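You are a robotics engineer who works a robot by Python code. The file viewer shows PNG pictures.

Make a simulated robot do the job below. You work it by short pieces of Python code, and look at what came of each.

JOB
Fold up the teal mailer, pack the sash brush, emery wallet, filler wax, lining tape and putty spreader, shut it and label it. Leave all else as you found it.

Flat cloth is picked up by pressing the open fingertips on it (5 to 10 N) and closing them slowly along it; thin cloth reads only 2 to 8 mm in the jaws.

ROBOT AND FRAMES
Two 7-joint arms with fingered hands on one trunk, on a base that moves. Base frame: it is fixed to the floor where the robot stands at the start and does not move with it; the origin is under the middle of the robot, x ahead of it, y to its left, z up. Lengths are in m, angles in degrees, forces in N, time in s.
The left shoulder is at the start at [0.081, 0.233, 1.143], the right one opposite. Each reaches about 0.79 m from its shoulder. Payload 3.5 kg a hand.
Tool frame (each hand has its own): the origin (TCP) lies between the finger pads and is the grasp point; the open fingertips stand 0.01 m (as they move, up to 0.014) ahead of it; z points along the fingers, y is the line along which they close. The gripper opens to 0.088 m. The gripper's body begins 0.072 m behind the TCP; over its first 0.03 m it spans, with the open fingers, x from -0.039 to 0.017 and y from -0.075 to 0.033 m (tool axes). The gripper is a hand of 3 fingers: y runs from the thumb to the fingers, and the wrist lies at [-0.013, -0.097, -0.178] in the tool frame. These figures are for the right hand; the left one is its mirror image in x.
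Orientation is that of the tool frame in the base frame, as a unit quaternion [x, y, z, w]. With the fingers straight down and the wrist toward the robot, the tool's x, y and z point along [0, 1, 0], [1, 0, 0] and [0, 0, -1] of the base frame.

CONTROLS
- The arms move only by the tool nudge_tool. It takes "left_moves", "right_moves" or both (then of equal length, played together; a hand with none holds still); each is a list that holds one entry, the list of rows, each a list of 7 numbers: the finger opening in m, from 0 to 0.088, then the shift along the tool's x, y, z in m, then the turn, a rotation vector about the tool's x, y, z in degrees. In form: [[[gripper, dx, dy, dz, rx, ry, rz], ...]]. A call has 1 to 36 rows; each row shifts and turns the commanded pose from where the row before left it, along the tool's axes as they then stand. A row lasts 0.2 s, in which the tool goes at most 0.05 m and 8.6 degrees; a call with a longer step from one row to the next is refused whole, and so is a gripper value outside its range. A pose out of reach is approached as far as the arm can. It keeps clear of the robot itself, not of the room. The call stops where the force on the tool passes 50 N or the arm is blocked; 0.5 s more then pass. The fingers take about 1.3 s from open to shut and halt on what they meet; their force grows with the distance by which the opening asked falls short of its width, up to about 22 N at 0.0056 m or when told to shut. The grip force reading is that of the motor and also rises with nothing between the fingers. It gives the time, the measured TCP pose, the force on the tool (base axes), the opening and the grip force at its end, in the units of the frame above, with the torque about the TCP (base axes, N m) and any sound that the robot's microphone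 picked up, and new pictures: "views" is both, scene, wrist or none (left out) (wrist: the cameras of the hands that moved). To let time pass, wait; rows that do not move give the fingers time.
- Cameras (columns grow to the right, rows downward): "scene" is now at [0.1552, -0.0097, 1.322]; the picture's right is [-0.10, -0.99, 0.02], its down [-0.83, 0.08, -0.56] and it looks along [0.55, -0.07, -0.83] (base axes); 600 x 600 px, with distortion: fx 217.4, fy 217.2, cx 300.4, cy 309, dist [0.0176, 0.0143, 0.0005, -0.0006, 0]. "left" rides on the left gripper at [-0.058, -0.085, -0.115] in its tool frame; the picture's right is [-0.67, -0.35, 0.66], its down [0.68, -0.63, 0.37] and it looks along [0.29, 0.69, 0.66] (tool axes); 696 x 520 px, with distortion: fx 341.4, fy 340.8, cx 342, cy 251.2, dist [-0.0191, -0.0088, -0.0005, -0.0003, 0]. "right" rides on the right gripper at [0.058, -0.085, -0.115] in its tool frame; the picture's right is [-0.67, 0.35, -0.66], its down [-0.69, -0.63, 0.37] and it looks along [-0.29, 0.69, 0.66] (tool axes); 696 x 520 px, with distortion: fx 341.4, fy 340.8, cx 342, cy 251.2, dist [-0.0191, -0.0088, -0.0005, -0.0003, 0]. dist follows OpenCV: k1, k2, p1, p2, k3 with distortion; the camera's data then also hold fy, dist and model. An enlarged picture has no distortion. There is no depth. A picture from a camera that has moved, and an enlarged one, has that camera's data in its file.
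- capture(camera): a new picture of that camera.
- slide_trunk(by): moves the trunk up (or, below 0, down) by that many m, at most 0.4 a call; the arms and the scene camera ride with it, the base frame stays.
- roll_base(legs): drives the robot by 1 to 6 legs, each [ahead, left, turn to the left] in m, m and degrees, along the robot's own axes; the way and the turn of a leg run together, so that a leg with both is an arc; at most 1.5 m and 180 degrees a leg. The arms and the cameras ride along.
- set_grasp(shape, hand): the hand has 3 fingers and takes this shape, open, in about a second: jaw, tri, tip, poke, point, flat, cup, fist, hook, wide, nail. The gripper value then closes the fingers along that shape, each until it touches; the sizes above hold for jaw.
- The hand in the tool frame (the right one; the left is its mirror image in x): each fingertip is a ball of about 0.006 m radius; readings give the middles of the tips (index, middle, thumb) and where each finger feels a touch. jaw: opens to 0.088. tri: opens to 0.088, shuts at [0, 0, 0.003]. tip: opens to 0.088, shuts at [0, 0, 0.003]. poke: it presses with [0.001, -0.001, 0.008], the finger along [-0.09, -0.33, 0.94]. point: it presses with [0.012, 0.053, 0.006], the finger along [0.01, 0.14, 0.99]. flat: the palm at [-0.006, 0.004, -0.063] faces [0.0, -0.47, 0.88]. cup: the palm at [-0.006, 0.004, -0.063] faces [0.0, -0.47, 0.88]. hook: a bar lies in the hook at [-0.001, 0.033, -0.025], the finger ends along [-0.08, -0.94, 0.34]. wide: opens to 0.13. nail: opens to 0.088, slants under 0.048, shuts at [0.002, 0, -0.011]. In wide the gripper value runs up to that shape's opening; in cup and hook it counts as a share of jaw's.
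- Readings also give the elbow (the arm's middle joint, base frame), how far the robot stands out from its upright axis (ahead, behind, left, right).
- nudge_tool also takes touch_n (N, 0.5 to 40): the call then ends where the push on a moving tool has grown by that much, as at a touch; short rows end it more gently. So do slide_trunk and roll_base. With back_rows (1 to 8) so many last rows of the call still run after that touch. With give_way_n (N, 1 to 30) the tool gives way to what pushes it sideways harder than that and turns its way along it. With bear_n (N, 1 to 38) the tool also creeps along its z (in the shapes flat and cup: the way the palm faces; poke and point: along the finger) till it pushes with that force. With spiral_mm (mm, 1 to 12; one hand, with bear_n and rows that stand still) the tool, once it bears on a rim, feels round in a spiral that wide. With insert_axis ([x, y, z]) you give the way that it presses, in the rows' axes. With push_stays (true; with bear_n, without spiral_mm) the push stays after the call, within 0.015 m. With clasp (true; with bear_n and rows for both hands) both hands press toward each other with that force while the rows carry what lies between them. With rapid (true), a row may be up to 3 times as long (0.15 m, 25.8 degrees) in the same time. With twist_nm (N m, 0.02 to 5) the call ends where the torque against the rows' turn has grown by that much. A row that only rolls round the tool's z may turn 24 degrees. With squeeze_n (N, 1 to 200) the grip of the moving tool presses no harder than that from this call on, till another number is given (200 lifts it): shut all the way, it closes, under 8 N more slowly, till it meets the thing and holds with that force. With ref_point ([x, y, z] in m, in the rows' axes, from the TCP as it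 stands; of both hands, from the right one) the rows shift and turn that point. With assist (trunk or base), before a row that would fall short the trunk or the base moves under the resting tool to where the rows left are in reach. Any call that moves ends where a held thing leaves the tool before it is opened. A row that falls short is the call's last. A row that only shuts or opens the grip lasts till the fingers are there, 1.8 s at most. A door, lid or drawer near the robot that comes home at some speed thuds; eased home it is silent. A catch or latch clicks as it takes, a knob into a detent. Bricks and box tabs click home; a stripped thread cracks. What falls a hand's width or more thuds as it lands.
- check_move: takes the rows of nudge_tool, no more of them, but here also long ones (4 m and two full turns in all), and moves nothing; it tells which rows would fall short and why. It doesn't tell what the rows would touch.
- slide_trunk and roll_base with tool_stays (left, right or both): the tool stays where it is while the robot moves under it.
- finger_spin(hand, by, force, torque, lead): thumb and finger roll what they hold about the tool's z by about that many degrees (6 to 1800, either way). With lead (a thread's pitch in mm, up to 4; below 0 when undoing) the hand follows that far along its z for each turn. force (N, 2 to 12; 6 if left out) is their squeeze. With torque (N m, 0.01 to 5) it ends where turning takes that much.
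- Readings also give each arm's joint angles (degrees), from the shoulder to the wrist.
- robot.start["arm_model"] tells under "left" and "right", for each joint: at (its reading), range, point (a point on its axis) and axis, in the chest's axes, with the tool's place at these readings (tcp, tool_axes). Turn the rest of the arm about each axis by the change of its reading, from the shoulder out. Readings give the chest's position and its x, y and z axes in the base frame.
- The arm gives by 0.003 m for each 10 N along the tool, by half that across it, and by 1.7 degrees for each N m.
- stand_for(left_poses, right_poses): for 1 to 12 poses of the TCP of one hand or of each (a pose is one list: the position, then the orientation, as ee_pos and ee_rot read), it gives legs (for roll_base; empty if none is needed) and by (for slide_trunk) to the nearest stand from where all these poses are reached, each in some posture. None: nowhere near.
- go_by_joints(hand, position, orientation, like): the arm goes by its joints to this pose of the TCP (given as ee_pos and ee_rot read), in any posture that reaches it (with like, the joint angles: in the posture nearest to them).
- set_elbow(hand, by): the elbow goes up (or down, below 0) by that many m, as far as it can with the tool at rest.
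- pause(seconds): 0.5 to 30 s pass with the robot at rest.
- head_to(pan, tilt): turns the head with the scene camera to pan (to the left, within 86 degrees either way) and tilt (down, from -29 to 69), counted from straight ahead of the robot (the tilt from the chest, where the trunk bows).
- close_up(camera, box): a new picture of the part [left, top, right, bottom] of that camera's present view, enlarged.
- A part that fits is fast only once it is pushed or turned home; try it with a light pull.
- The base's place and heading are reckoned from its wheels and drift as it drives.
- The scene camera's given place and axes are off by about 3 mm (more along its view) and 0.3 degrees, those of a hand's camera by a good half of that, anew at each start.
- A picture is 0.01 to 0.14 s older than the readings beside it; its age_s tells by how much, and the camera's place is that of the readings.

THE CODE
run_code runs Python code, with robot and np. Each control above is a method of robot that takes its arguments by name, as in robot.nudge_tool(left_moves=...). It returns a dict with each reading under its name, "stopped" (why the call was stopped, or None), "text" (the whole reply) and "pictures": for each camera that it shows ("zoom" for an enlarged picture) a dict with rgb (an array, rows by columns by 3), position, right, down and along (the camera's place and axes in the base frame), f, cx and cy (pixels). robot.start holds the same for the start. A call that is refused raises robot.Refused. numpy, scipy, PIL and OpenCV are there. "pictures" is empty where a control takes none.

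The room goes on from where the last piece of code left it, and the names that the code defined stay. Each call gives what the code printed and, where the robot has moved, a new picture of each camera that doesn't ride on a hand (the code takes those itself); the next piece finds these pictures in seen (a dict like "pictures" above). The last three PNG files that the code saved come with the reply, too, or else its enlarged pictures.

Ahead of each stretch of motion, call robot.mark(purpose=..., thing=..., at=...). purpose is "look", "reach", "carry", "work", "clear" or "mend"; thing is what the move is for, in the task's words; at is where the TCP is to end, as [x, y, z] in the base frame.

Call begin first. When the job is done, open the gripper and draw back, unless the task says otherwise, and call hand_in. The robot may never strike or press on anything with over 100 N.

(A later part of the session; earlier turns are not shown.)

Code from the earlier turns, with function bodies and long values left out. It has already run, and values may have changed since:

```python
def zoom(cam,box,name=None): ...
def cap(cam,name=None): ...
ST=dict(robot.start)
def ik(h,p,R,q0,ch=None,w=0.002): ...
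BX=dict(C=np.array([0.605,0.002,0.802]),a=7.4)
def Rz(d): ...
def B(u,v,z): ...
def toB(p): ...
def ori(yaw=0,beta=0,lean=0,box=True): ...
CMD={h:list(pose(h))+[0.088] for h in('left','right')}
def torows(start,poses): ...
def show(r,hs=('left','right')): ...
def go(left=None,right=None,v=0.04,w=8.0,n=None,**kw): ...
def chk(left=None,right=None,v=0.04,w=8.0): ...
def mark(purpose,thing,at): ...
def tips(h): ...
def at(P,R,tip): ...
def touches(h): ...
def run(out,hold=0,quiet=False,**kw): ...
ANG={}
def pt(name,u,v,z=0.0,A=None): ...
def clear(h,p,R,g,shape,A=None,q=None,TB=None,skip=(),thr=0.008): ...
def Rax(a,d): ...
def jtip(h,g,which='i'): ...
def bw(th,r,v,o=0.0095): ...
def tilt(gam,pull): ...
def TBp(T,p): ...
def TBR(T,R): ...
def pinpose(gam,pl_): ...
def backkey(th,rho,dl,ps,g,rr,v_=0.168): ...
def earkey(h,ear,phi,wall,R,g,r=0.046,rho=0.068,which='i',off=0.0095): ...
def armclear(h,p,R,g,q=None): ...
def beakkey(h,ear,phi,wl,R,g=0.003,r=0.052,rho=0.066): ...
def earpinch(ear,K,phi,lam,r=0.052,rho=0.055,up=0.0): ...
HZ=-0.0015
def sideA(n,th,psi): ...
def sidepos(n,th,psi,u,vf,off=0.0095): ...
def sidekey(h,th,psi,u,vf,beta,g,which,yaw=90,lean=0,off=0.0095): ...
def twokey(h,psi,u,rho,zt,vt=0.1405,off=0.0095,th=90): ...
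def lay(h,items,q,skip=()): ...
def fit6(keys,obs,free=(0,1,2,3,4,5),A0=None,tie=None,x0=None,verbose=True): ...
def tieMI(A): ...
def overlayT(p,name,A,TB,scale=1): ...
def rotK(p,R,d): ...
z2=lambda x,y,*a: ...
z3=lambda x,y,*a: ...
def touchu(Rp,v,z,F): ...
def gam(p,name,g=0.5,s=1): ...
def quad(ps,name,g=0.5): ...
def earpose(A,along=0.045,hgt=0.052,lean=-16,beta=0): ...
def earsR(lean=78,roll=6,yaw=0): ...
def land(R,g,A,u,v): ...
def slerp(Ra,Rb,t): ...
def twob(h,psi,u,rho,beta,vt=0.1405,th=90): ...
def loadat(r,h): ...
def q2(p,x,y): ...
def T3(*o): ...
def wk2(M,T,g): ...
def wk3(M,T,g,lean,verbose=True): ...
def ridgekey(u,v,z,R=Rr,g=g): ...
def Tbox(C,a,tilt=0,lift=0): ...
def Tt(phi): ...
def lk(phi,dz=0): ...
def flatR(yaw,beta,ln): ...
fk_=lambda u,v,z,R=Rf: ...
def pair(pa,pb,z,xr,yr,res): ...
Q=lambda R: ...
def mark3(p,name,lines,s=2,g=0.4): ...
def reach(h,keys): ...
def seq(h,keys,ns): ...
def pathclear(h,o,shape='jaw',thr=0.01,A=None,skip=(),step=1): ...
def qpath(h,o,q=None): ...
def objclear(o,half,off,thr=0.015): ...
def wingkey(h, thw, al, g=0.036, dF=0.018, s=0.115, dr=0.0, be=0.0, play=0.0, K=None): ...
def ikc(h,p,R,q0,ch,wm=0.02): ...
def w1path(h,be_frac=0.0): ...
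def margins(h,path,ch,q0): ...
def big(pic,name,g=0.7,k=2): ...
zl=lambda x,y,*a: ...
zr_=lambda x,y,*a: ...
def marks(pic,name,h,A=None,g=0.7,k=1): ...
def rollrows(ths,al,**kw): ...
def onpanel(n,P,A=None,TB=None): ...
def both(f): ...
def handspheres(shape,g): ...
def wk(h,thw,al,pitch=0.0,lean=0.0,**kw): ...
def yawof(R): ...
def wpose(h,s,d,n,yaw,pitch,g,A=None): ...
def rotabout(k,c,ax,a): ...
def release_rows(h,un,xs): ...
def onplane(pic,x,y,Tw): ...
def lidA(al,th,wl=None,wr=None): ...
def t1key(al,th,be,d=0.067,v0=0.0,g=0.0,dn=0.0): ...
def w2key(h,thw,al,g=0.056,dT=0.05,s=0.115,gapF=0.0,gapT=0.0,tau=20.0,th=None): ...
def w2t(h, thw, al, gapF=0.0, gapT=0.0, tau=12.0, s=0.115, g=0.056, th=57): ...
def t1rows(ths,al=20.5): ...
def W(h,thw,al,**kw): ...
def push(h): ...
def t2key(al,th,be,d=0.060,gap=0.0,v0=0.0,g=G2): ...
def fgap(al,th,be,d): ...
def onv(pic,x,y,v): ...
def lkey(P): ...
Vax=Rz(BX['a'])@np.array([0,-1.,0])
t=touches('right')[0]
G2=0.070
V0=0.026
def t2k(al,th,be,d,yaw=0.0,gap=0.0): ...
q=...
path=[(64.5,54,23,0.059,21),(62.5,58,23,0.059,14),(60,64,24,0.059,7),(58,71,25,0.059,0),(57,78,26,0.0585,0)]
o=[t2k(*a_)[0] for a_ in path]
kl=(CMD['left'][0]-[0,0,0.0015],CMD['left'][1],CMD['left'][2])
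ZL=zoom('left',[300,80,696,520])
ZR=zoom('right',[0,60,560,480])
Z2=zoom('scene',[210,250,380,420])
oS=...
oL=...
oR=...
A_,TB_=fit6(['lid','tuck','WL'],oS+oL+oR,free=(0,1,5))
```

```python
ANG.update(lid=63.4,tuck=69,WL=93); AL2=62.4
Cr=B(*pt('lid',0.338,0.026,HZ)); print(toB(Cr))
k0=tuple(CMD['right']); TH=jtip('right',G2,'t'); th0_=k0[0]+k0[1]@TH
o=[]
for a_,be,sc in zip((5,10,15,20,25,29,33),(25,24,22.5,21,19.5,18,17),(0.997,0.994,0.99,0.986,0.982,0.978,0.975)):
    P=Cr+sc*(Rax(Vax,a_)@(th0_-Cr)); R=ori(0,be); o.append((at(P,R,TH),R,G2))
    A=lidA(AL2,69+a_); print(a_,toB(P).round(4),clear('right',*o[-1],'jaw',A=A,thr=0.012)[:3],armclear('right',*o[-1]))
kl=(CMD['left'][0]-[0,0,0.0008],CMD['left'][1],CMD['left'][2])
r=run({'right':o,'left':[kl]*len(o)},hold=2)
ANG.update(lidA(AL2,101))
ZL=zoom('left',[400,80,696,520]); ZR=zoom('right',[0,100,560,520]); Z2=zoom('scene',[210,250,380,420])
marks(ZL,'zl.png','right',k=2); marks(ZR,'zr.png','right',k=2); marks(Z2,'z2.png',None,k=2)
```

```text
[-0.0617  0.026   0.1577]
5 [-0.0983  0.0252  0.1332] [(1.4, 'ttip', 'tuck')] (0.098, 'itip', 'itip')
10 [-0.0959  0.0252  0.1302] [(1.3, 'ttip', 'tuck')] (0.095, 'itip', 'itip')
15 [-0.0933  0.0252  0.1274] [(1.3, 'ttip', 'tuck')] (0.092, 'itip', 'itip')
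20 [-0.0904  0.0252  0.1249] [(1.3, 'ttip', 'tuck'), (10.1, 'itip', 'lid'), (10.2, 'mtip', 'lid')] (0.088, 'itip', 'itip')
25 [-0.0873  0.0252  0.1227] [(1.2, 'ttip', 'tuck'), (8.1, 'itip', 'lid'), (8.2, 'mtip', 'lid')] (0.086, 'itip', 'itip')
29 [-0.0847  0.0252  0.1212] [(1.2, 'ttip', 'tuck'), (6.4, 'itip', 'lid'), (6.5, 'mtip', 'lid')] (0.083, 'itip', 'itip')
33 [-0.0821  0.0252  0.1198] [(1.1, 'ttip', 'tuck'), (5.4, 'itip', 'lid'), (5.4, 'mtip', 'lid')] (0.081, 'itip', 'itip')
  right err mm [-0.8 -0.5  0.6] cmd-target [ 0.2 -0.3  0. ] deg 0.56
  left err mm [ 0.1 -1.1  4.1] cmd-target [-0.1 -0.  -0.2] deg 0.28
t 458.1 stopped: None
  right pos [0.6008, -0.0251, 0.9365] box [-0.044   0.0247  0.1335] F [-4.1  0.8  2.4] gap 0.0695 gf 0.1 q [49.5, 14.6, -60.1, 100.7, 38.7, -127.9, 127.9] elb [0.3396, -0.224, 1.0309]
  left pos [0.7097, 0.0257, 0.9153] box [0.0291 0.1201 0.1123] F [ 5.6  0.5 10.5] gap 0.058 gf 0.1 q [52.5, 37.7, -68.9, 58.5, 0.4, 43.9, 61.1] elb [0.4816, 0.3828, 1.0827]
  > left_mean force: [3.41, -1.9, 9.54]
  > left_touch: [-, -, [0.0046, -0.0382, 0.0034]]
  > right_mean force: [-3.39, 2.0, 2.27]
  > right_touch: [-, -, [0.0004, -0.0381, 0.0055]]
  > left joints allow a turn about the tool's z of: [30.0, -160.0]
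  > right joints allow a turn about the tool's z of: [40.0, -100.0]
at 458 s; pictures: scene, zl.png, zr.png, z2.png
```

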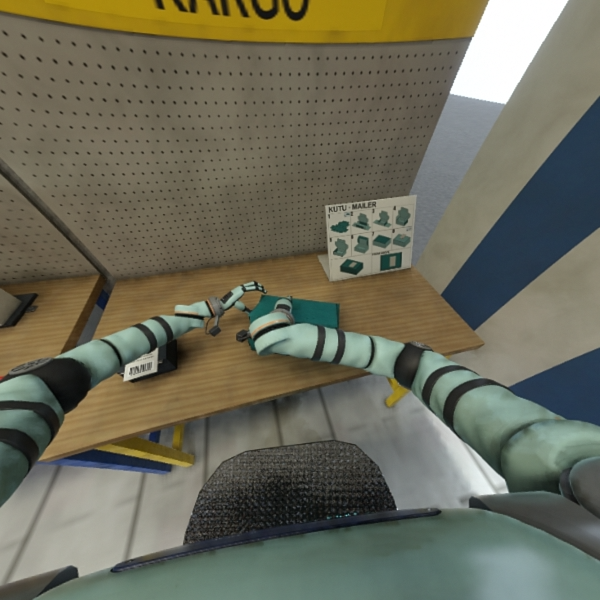

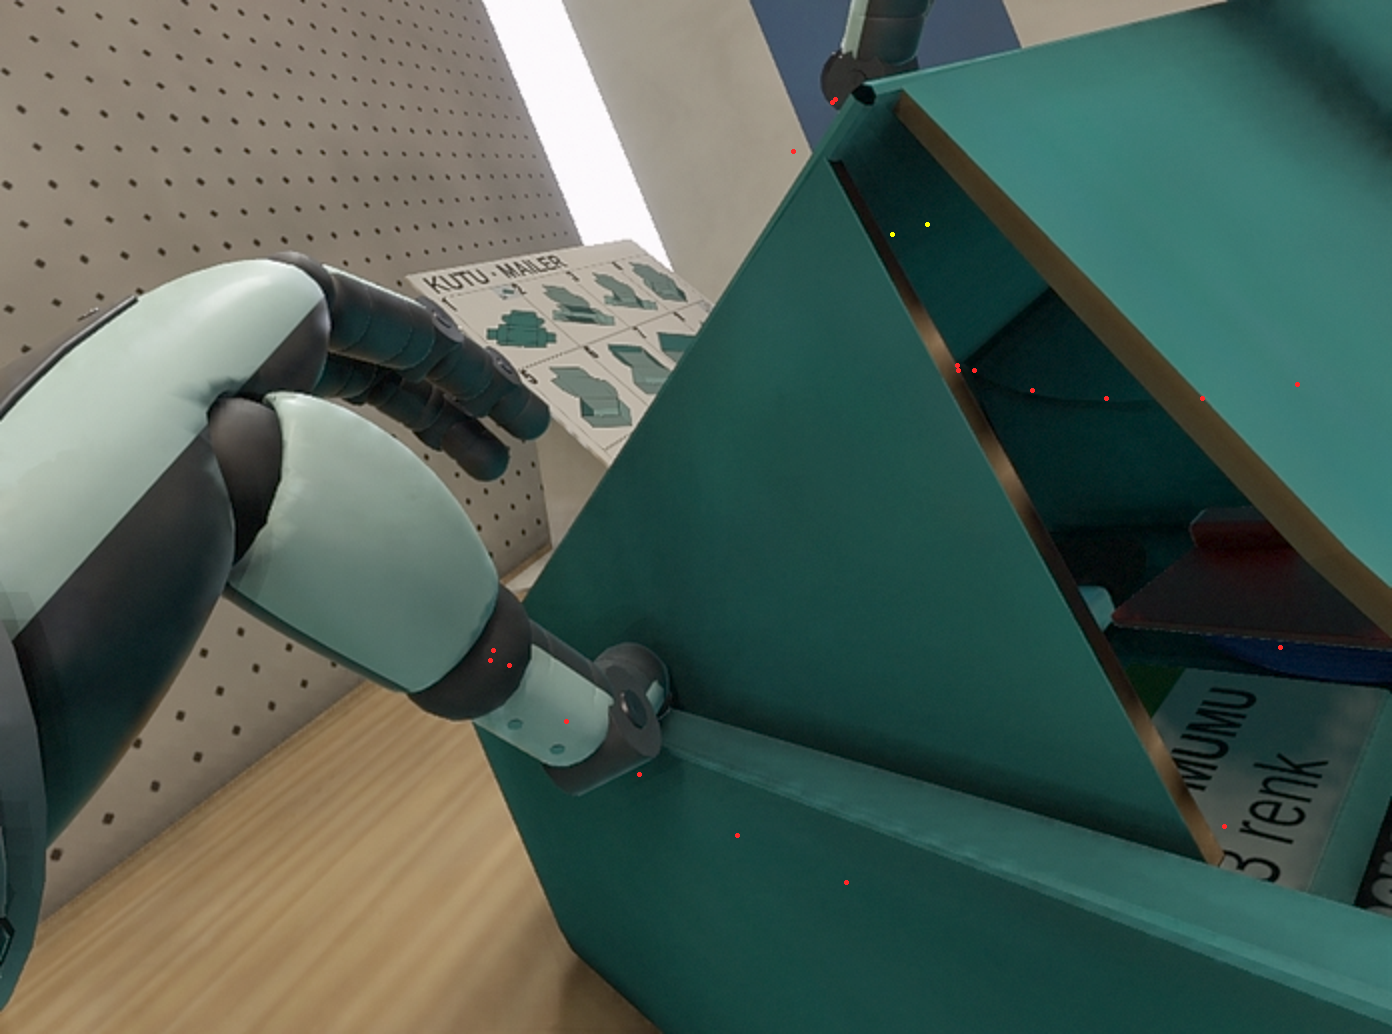

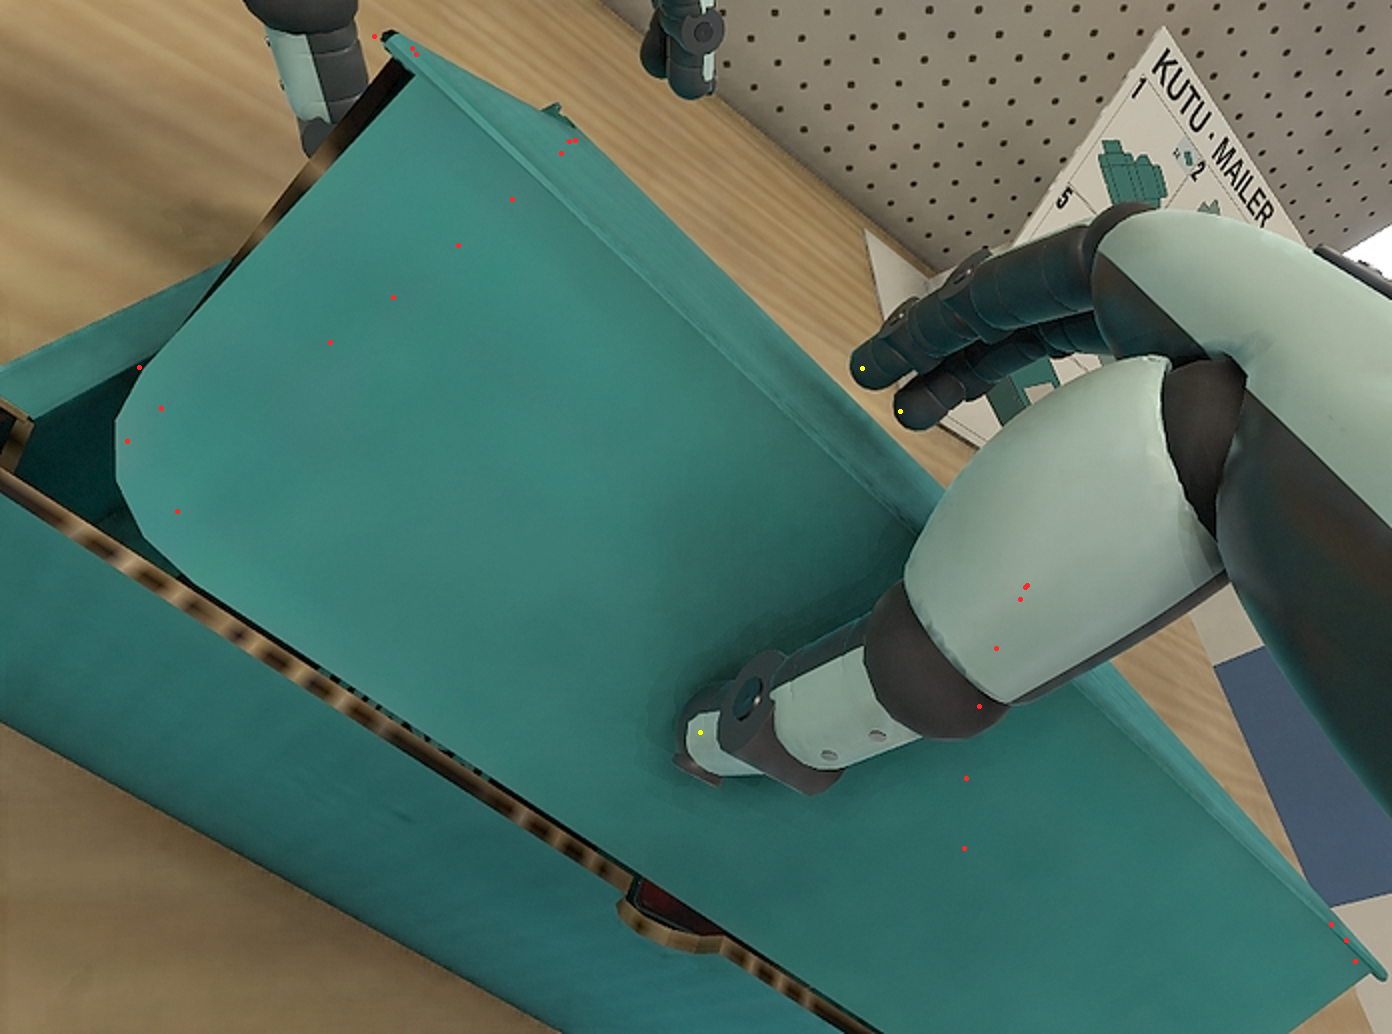

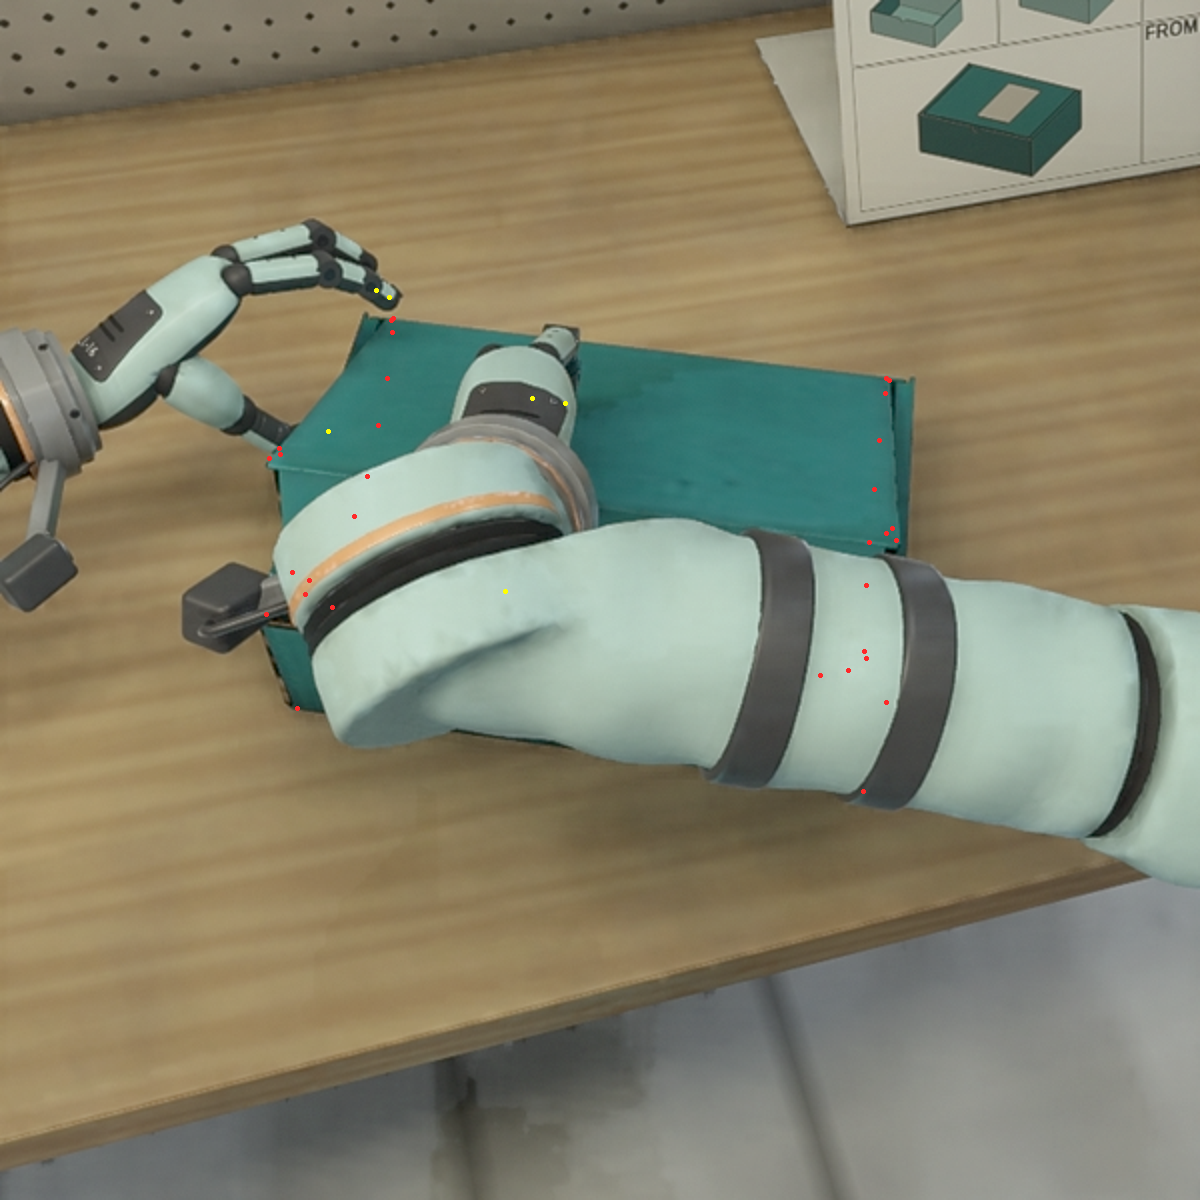

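```python
cl=cap('left'); big(cl,'l.png',0.6,2)
for nm,(x,y,v) in dict(crease_out=(858,84,0.122),tuck_o0=(903,90,0.118),tuck_i0=(897,115,0.118),tuck_o1=(1345,545,0.118),tuck_i1=(1300,562,0.118),rim_in=(1385,908,0.125)).items():
    print(nm,onv(ZL,x/2,y/2,v).round(4))
for nm,(x,y,v) in dict(crease=(390,32,0.122),tip_l=(190,584,0.095),Fin=(0,466,0.124),notchL_in=(636,876,0.016),notchR_in=(724,937,-0.016)).items():
    print('R',nm,onv(ZR,x/2,y/2,v).round(4))
print(toB(np.array(ZR['position'])),toB(np.array(ZL['position'])))
```

```text
crease_out [-0.0654  0.122   0.1564]
tuck_o0 [-0.0667  0.118   0.1545]
tuck_i0 [-0.0654  0.118   0.1527]
tuck_o1 [-0.0835  0.118   0.1087]
tuck_i1 [-0.0807  0.118   0.1073]
rim_in [-0.0802  0.125   0.0831]
R crease [-0.0594  0.122   0.1565]
R tip_l [-0.0758  0.095   0.0573]
R Fin [-0.0826  0.124   0.0693]
R notchL_in [-0.0964  0.016   0.0988]
R notchR_in [-0.0878 -0.016   0.0806]
[-0.157   0.0825  0.2201] [-0.1063  0.1899  0.1427]
at 458 s; pictures: l.png
```

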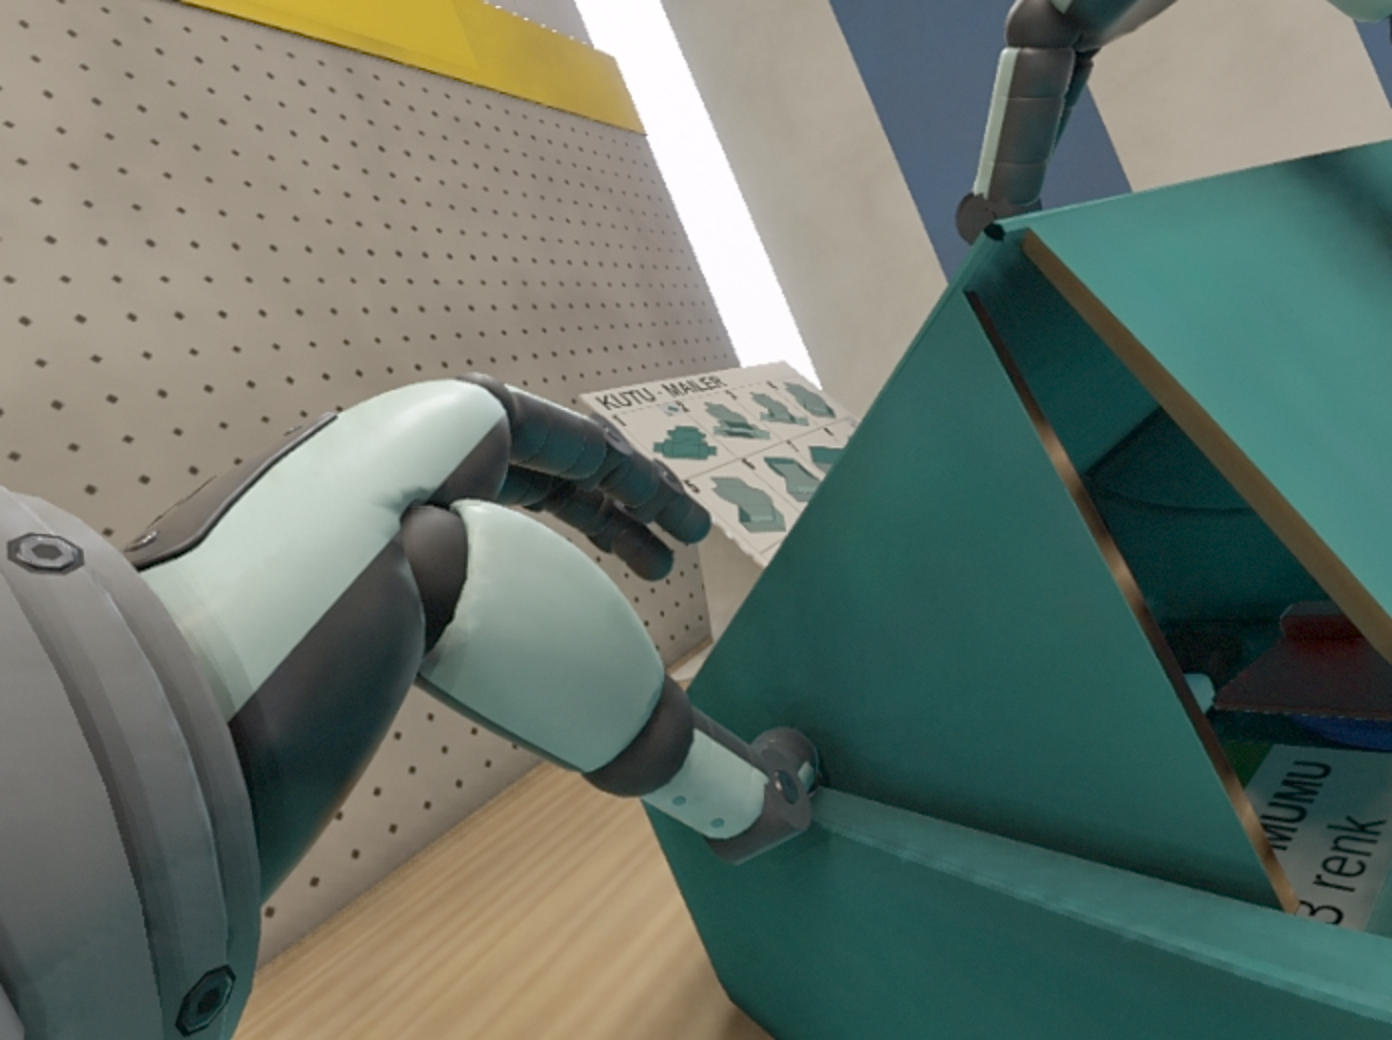

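```python
Cr=B(-0.0635,0.026,0.1555)
k0=tuple(CMD['right']); th0_=k0[0]+k0[1]@TH; o=[]
for a_,be in((2.5,14.5),(5,12)):
    P=Cr+(Rax(Vax,a_)@(th0_-Cr)); R=ori(0,be); o.append((at(P,R,TH),R,G2))
    print(toB(P).round(4),clear('right',*o[-1],'jaw',A=lidA(63.2,99+a_),thr=0.012)[:4])
r=run({'right':o},hold=2); show(r,('left',))
ANG.update(lidA(63.2,103))
ZL=zoom('left',[400,80,696,520]); ZR=zoom('right',[0,100,560,520])
marks(ZL,'zl.png','right',k=1); marks(ZR,'zr.png','right',k=2)
```

```text
[-0.0805  0.0252  0.119 ] [(-0.8, 'ttip', 'tuck'), (4.3, 'mtip', 'lid'), (4.4, 'itip', 'lid'), (5.3, 'tmid', 'tuck')]
[-0.0789  0.0252  0.1183] [(-0.8, 'ttip', 'tuck'), (1.5, 'mtip', 'lid'), (1.7, 'itip', 'lid'), (4.0, 'tmid', 'tuck')]
  right err mm [0.7 1.6 1.2] cmd-target [ 0.1  0.2 -0.3] deg 0.19
t 459.4 stopped: None
  right pos [0.6068, -0.0258, 0.9322] box [-0.0384  0.0268  0.1292] F [-4.9 -0.8  2.4] gap 0.0693 gf 0.0 q [50.9, 14.9, -58.3, 98.9, 44.0, -126.6, 126.4] elb [0.343, -0.2237, 1.0368]
  > left_mean force: [4.75, -0.9, 9.54]
  > left_touch: [-, -, [0.0036, -0.0373, 0.0051]]
  > right_mean force: [-3.81, 2.03, 1.87]
  > right_touch: [-, -, [-0.0002, -0.0375, 0.004]]
  > right joints allow a turn about the tool's z of: [40.0, -320.0]
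t 459.4 stopped: None
  left pos [0.7099, 0.0262, 0.9154] box [0.029  0.1206 0.1124] F [4.8 0.7 9.2] gap 0.0583 gf 0.1 q [52.6, 37.9, -69.0, 58.7, 0.4, 43.8, 61.1] elb [0.4816, 0.3828, 1.0827]
  > left_mean force: [4.75, -0.9, 9.54]
  > left_touch: [-, -, [0.0036, -0.0373, 0.0051]]
  > right_mean force: [-3.81, 2.03, 1.87]
  > right_touch: [-, -, [-0.0002, -0.0375, 0.004]]
  > right joints allow a turn about the tool's z of: [40.0, -320.0]
at 460 s; pictures: scene, zl.png, zr.png
```

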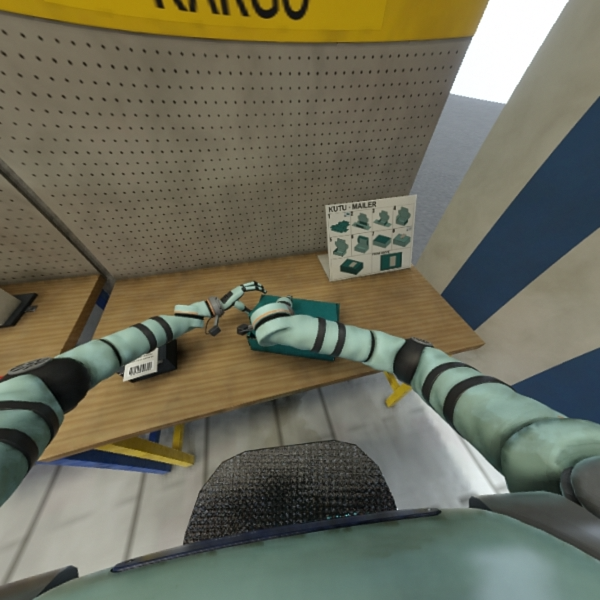

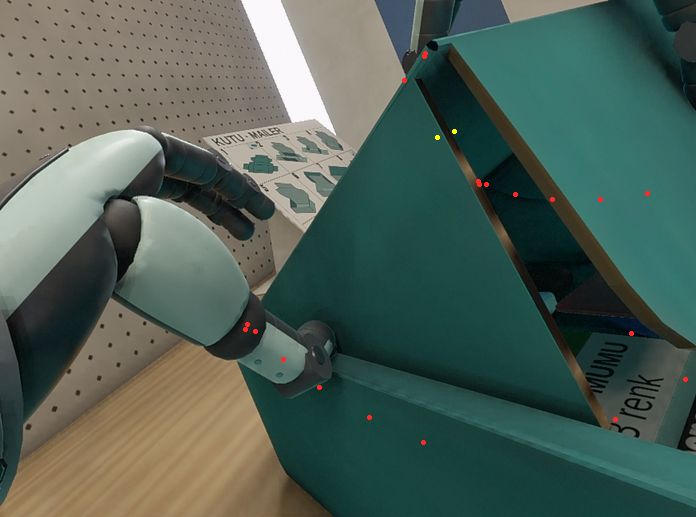

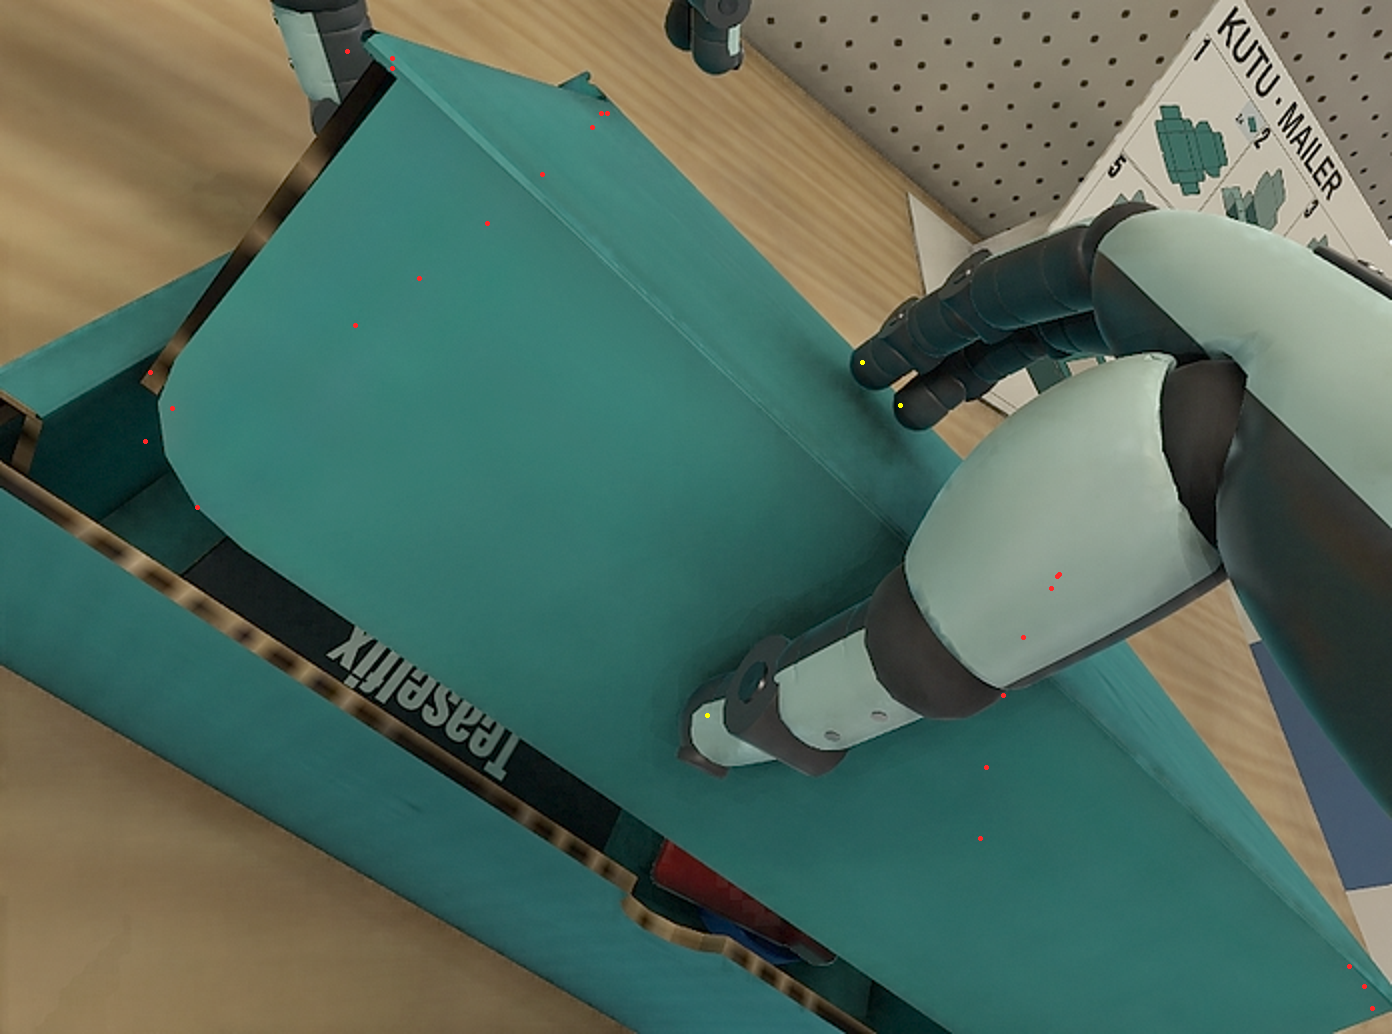

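```python
k0=tuple(CMD['right']); Hc=B(0.088,0,0.080)
o=[rotabout(k0,Hc,Vax,a_) for a_ in(2,4,6,7.5)]
print([toB(p+R@TH).round(4) for p,R,g in o])
mark('work','teal mailer lid',o[-1][0])
r=run({'right':o},hold=1); show(r,('left',))
ANG.update(lidA(70,102))
ZL=zoom('left',[400,80,696,520]); ZR=zoom('right',[0,100,560,520])
marks(ZL,'zl.png','right',k=1); marks(ZR,'zr.png','right',k=2)
```

```text
[array([-0.0801,  0.0252,  0.1124]), array([-0.0811,  0.0252,  0.1066]), array([-0.082 ,  0.0252,  0.1006]), array([-0.0824,  0.0252,  0.0962])]
  right err mm [-0.9 -0.3  1.2] cmd-target [ 0.7 -0.   0.5] deg 0.41
t 461.2 stopped: None
  right pos [0.5999, -0.0244, 0.9152] box [-0.0451  0.0249  0.1122] F [-2.1 -0.2  2.2] gap 0.0705 gf 0.0 q [49.4, 15.3, -64.8, 98.9, 34.2, -124.2, 130.0] elb [0.3346, -0.2254, 1.0281]
  > left_touch: [-, -, [0.0027, -0.0384, 0.0039]]
  > right_touch: [-, -, [-0.0001, -0.0368, 0.0051]]
  > right joints allow a turn about the tool's z of: [40.0, -100.0]
t 461.2 stopped: None
  left pos [0.7096, 0.0262, 0.9151] box [0.0287 0.1205 0.1121] F [3.4 0.1 9.1] gap 0.0586 gf 0.1 q [52.6, 37.9, -69.0, 58.7, 0.4, 43.8, 61.2] elb [0.4759, 0.3844, 1.0821]
  > left_touch: [-, -, [0.0027, -0.0384, 0.0039]]
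  > right_touch: [-, -, [-0.0001, -0.0368, 0.0051]]
  > right joints allow a turn about the tool's z of: [40.0, -100.0]
at 461 s; pictures: scene, zl.png, zr.png
```

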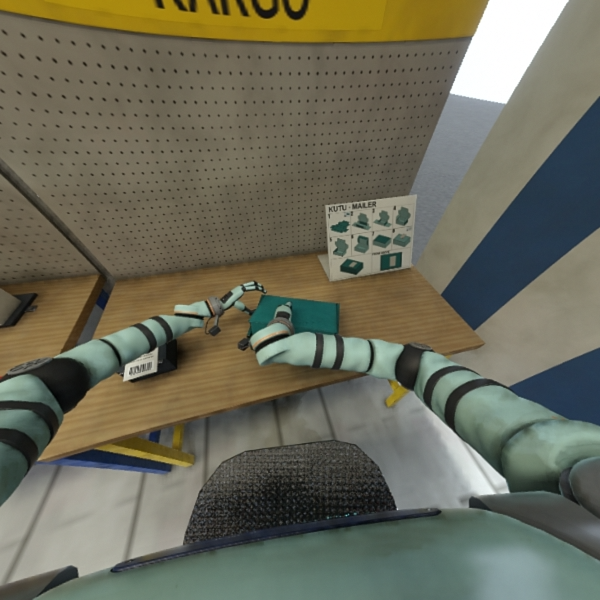

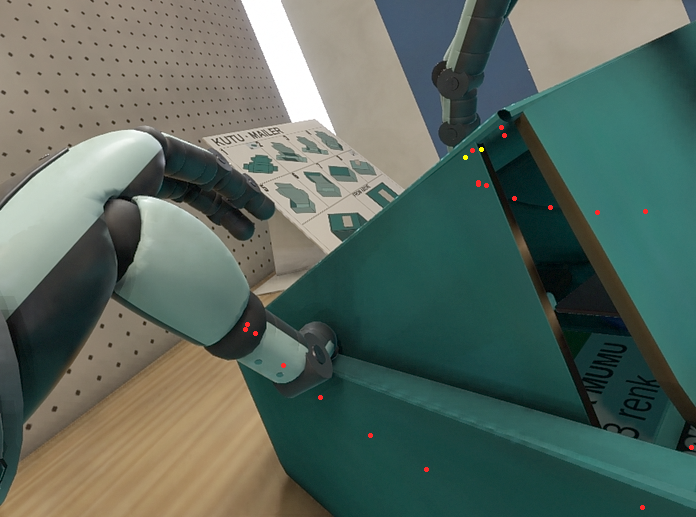

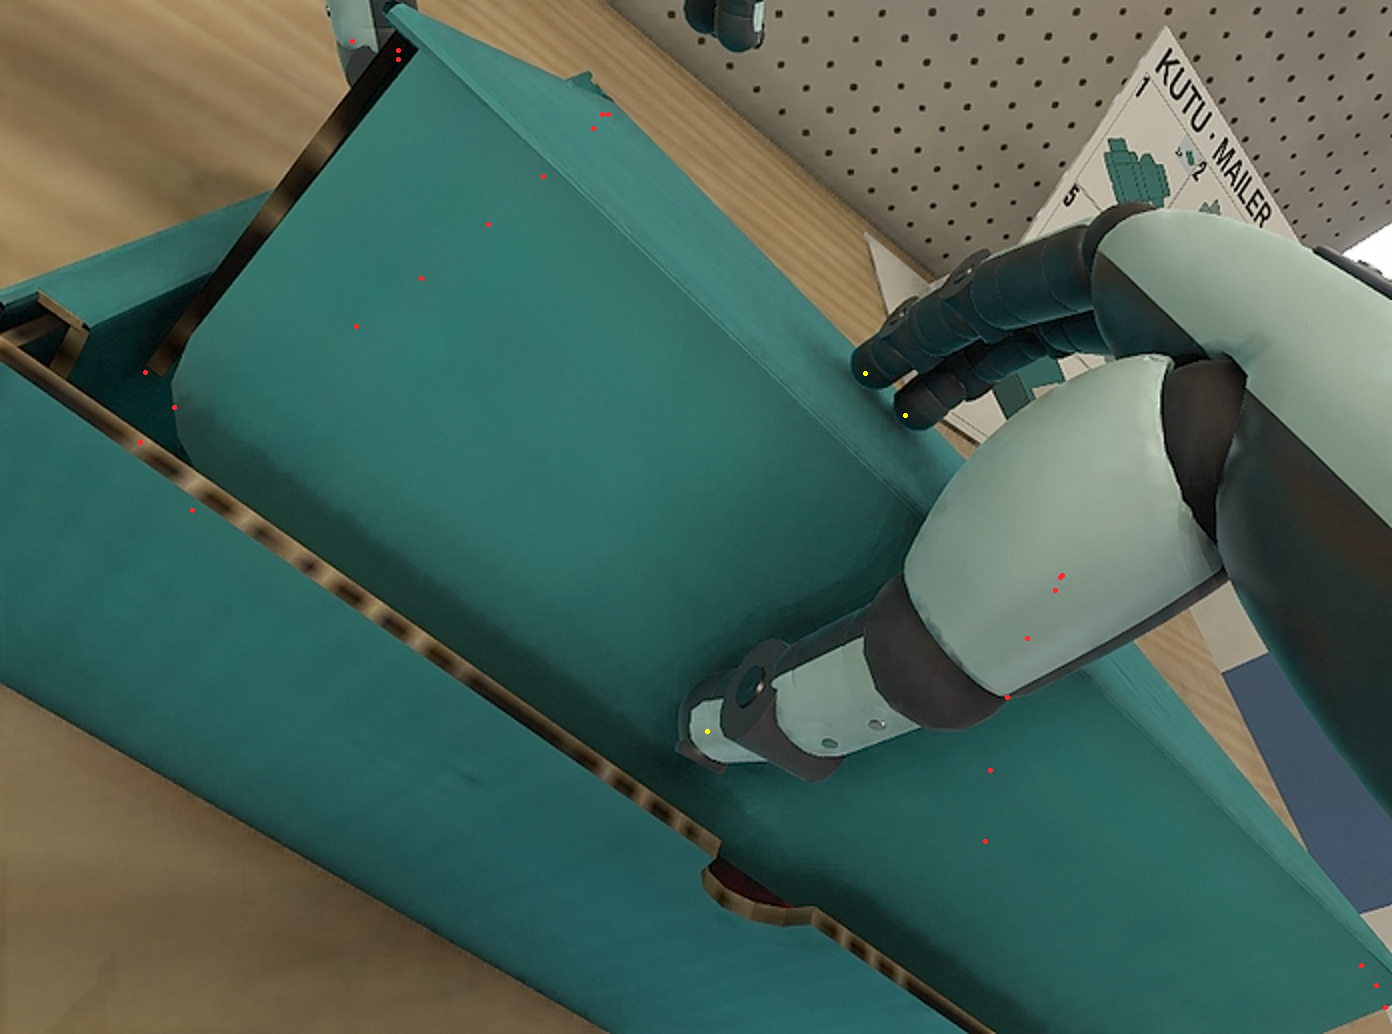

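```python
k0=tuple(CMD['right']); F0=k0[0]+k0[1]@jtip('right',G2,'f'); print(toB(F0),onpanel('lid',F0,lidA(68,102)))
G3=0.088; FT=jtip('right',G3,'f')
def rk(a_,be,sl=0.0):
    P=Hc+Rax(Vax,a_)@((F0-Hc)*(1+sl/np.linalg.norm(F0-Hc-((F0-Hc)@Vax)*Vax))); P=P-((P-F0)@Vax)*Vax; R=ori(0,be); return (at(P,R,FT),R,G3)
o=[rk(1.5,19,0.002),rk(3,19,0.004),rk(4,19,0.004),rk(5,19,0.004),rk(8,20,0.004),rk(11,21,0.004),rk(14,22,0.004),rk(17,23,0.004)]
for (p,R,g),a_ in zip(o,(1.5,3,4,5,8,11,14,17)): print(toB(p+R@FT).round(4),toB(p+R@jtip('right',G3,'t')).round(4),clear('right',p,R,g,'jaw',A=lidA(67.5+a_,97),thr=0.008)[:4])
pL,RL,gL=CMD['left']; Zup=np.array([0,0,1.]); Uax=Rz(BX['a'])@np.array([1.,0,0])
oL_=[(pL,RL,gL),(pL+0.003*Zup,RL,gL),(pL+0.009*Zup-0.003*Vax,RL,gL),(pL+0.016*Zup-0.014*Vax,RL,gL),(pL+0.026*Zup-0.032*Vax-0.005*Uax,RL,gL),(pL+0.036*Zup-0.052*Vax-0.015*Uax,RL,gL),(pL+0.045*Zup-0.07*Vax-0.03*Uax,RL,gL),(pL+0.05*Zup-0.08*Vax-0.045*Uax,RL,gL)]
pathclear('left',oL_[3:],thr=0.015,A=lidA(72,97))
t=robot.check_move(left_moves=[torows(CMD['left'],oL_)],right_moves=[torows(CMD['right'],o)])['text'][:100]; print(t)
```

```text
[-0.004   0.0232  0.1226] [ 0.2705  0.0232 -0.0071]
[-0.0069  0.0232  0.121 ] [-0.1015  0.0252  0.09  ] [(-3.2, 'mtip', 'lid'), (-3.1, 'itip', 'lid'), (4.6, 'imid', 'lid'), (5.2, 'mmid', 'lid')]
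[-0.0098  0.0232  0.1192] [-0.1044  0.0252  0.0883] [(-3.1, 'mtip', 'lid'), (-2.9, 'itip', 'lid'), (5.0, 'imid', 'lid'), (5.6, 'mmid', 'lid')]
[-0.0105  0.0232  0.1175] [-0.1051  0.0252  0.0866] [(-3.1, 'mtip', 'lid'), (-2.9, 'itip', 'lid'), (5.2, 'imid', 'lid'), (5.8, 'mmid', 'lid')]
[-0.0112  0.0232  0.1158] [-0.1057  0.0252  0.0848] [(-3.1, 'mtip', 'lid'), (-2.9, 'itip', 'lid'), (5.4, 'imid', 'lid'), (6.0, 'mmid', 'lid')]
[-0.0129  0.0232  0.1106] [-0.1069  0.0252  0.0779] [(-3.0, 'mtip', 'lid'), (-2.8, 'itip', 'lid'), (5.8, 'imid', 'lid'), (6.4, 'mmid', 'lid')]
[-0.0144  0.0232  0.1052] [-0.1078  0.0252  0.071 ] [(-3.0, 'mtip', 'lid'), (-2.7, 'itip', 'lid'), (6.2, 'imid', 'lid'), (6.7, 'mmid', 'lid')]
[-0.0155  0.0232  0.0999] [-0.1083  0.0252  0.064 ] [(-3.0, 'mtip', 'lid'), (-2.6, 'itip', 'lid'), (6.6, 'imid', 'lid'), (7.1, 'mmid', 'lid')]
[-0.0164  0.0232  0.0944] [-0.1086  0.0252  0.0569] [(-3.0, 'mtip', 'lid'), (-2.5, 'itip', 'lid'), (6.9, 'imid', 'lid'), (7.4, 'mmid', 'lid')]
left 0 [0.717 0.039 0.927] [(13.4, 'ttip', 'ML'), (13.6, 'ttip', 'WL'), (13.9, 'ttip', 'OL')] 0.0
left q end [ 51.  54. -69.  71.   1.  47.  64.]
every row is in reach
left fingertips at the last pose, as now bent (base frame): [[0.717, 0.097, 0.
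at 461 s; pictures: scene
```

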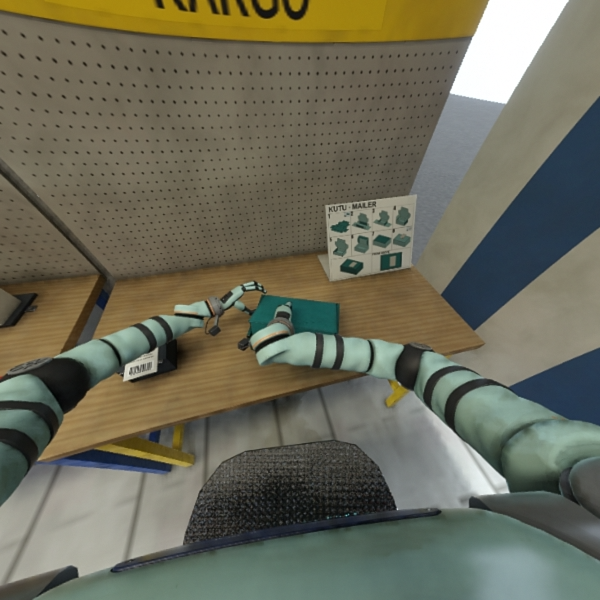

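```python
import inspect
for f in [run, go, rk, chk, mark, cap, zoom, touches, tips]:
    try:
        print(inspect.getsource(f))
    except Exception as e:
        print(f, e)
print(Hc)
print(len(o), len(oL_))
for p,R,g in o: print(np.round(toB(p),4), round(g,4))
for p,R,g in oL_: print(np.round(toB(p),4), round(g,4))
Z2=zoom('scene',[210,250,380,420],'z2')
```

```text
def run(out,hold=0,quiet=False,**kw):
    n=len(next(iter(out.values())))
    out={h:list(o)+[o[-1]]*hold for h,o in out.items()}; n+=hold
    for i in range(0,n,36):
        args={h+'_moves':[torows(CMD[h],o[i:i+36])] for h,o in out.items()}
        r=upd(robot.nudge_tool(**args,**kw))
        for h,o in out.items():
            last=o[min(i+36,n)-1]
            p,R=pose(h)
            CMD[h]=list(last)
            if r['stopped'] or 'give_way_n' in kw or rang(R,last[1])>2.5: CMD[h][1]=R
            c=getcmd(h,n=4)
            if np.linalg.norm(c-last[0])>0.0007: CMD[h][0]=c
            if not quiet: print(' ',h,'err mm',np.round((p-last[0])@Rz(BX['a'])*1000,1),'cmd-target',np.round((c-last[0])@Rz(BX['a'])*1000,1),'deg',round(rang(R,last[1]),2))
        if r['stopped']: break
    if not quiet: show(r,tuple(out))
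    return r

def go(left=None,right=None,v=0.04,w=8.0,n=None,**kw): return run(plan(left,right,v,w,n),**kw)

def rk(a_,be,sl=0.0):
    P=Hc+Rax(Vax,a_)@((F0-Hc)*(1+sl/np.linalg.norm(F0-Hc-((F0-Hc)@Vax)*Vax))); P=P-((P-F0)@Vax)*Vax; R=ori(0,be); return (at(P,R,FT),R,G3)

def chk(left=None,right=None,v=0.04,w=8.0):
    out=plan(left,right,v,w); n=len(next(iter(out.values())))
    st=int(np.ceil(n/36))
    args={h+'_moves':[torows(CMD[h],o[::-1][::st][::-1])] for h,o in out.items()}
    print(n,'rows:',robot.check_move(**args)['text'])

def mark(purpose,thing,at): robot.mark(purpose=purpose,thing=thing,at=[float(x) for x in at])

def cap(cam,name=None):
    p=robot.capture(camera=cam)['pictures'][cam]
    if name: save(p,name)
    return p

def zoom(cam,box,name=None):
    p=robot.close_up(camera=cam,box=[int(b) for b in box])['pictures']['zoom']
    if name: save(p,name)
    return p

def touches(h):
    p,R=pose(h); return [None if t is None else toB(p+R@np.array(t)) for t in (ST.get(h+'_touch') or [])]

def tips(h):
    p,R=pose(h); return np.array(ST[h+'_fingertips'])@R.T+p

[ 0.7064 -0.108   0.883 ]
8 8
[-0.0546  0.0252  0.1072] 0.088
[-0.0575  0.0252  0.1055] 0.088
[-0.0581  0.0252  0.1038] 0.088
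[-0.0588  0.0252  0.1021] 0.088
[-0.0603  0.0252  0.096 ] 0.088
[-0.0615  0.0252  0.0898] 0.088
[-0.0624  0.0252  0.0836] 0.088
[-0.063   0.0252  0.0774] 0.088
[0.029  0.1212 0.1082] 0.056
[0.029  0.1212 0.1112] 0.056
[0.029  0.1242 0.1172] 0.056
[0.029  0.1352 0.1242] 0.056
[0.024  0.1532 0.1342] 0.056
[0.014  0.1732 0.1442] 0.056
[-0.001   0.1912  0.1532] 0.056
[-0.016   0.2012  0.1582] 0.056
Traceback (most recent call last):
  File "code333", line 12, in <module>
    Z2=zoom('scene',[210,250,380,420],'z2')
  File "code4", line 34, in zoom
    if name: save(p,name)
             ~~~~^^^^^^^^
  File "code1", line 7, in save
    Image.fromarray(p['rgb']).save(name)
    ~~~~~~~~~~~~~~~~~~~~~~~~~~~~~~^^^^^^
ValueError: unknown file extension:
at 461 s; pictures: 2218_zoom.png
```

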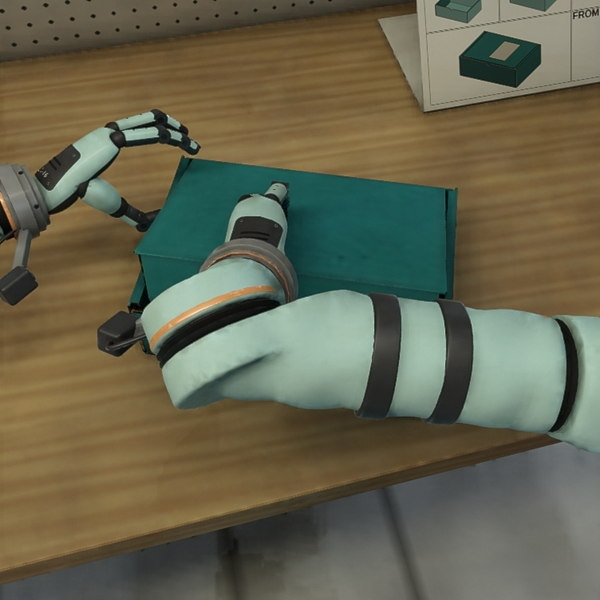

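```python
ZL=cap('left','l.png'); ZR=cap('right','r.png'); S=cap('scene','s.png')
print(np.round([toB(t) for t in tips('right')],4)); print(np.round([toB(t) for t in tips('left')],4))
print(touches('right'),touches('left'))
```

```text
[[-0.0058  0.0304  0.1224]
 [-0.0055  0.0162  0.1221]
 [-0.0834  0.0251  0.0955]]
[[0.0482 0.106  0.1366]
 [0.0575 0.1151 0.1302]
 [0.0052 0.1292 0.0874]]
[None, None, array([-0.0781,  0.0249,  0.0952])] [None, None, array([0.0069, 0.1299, 0.0815])]
at 461 s; pictures: l.png, r.png, s.png
```

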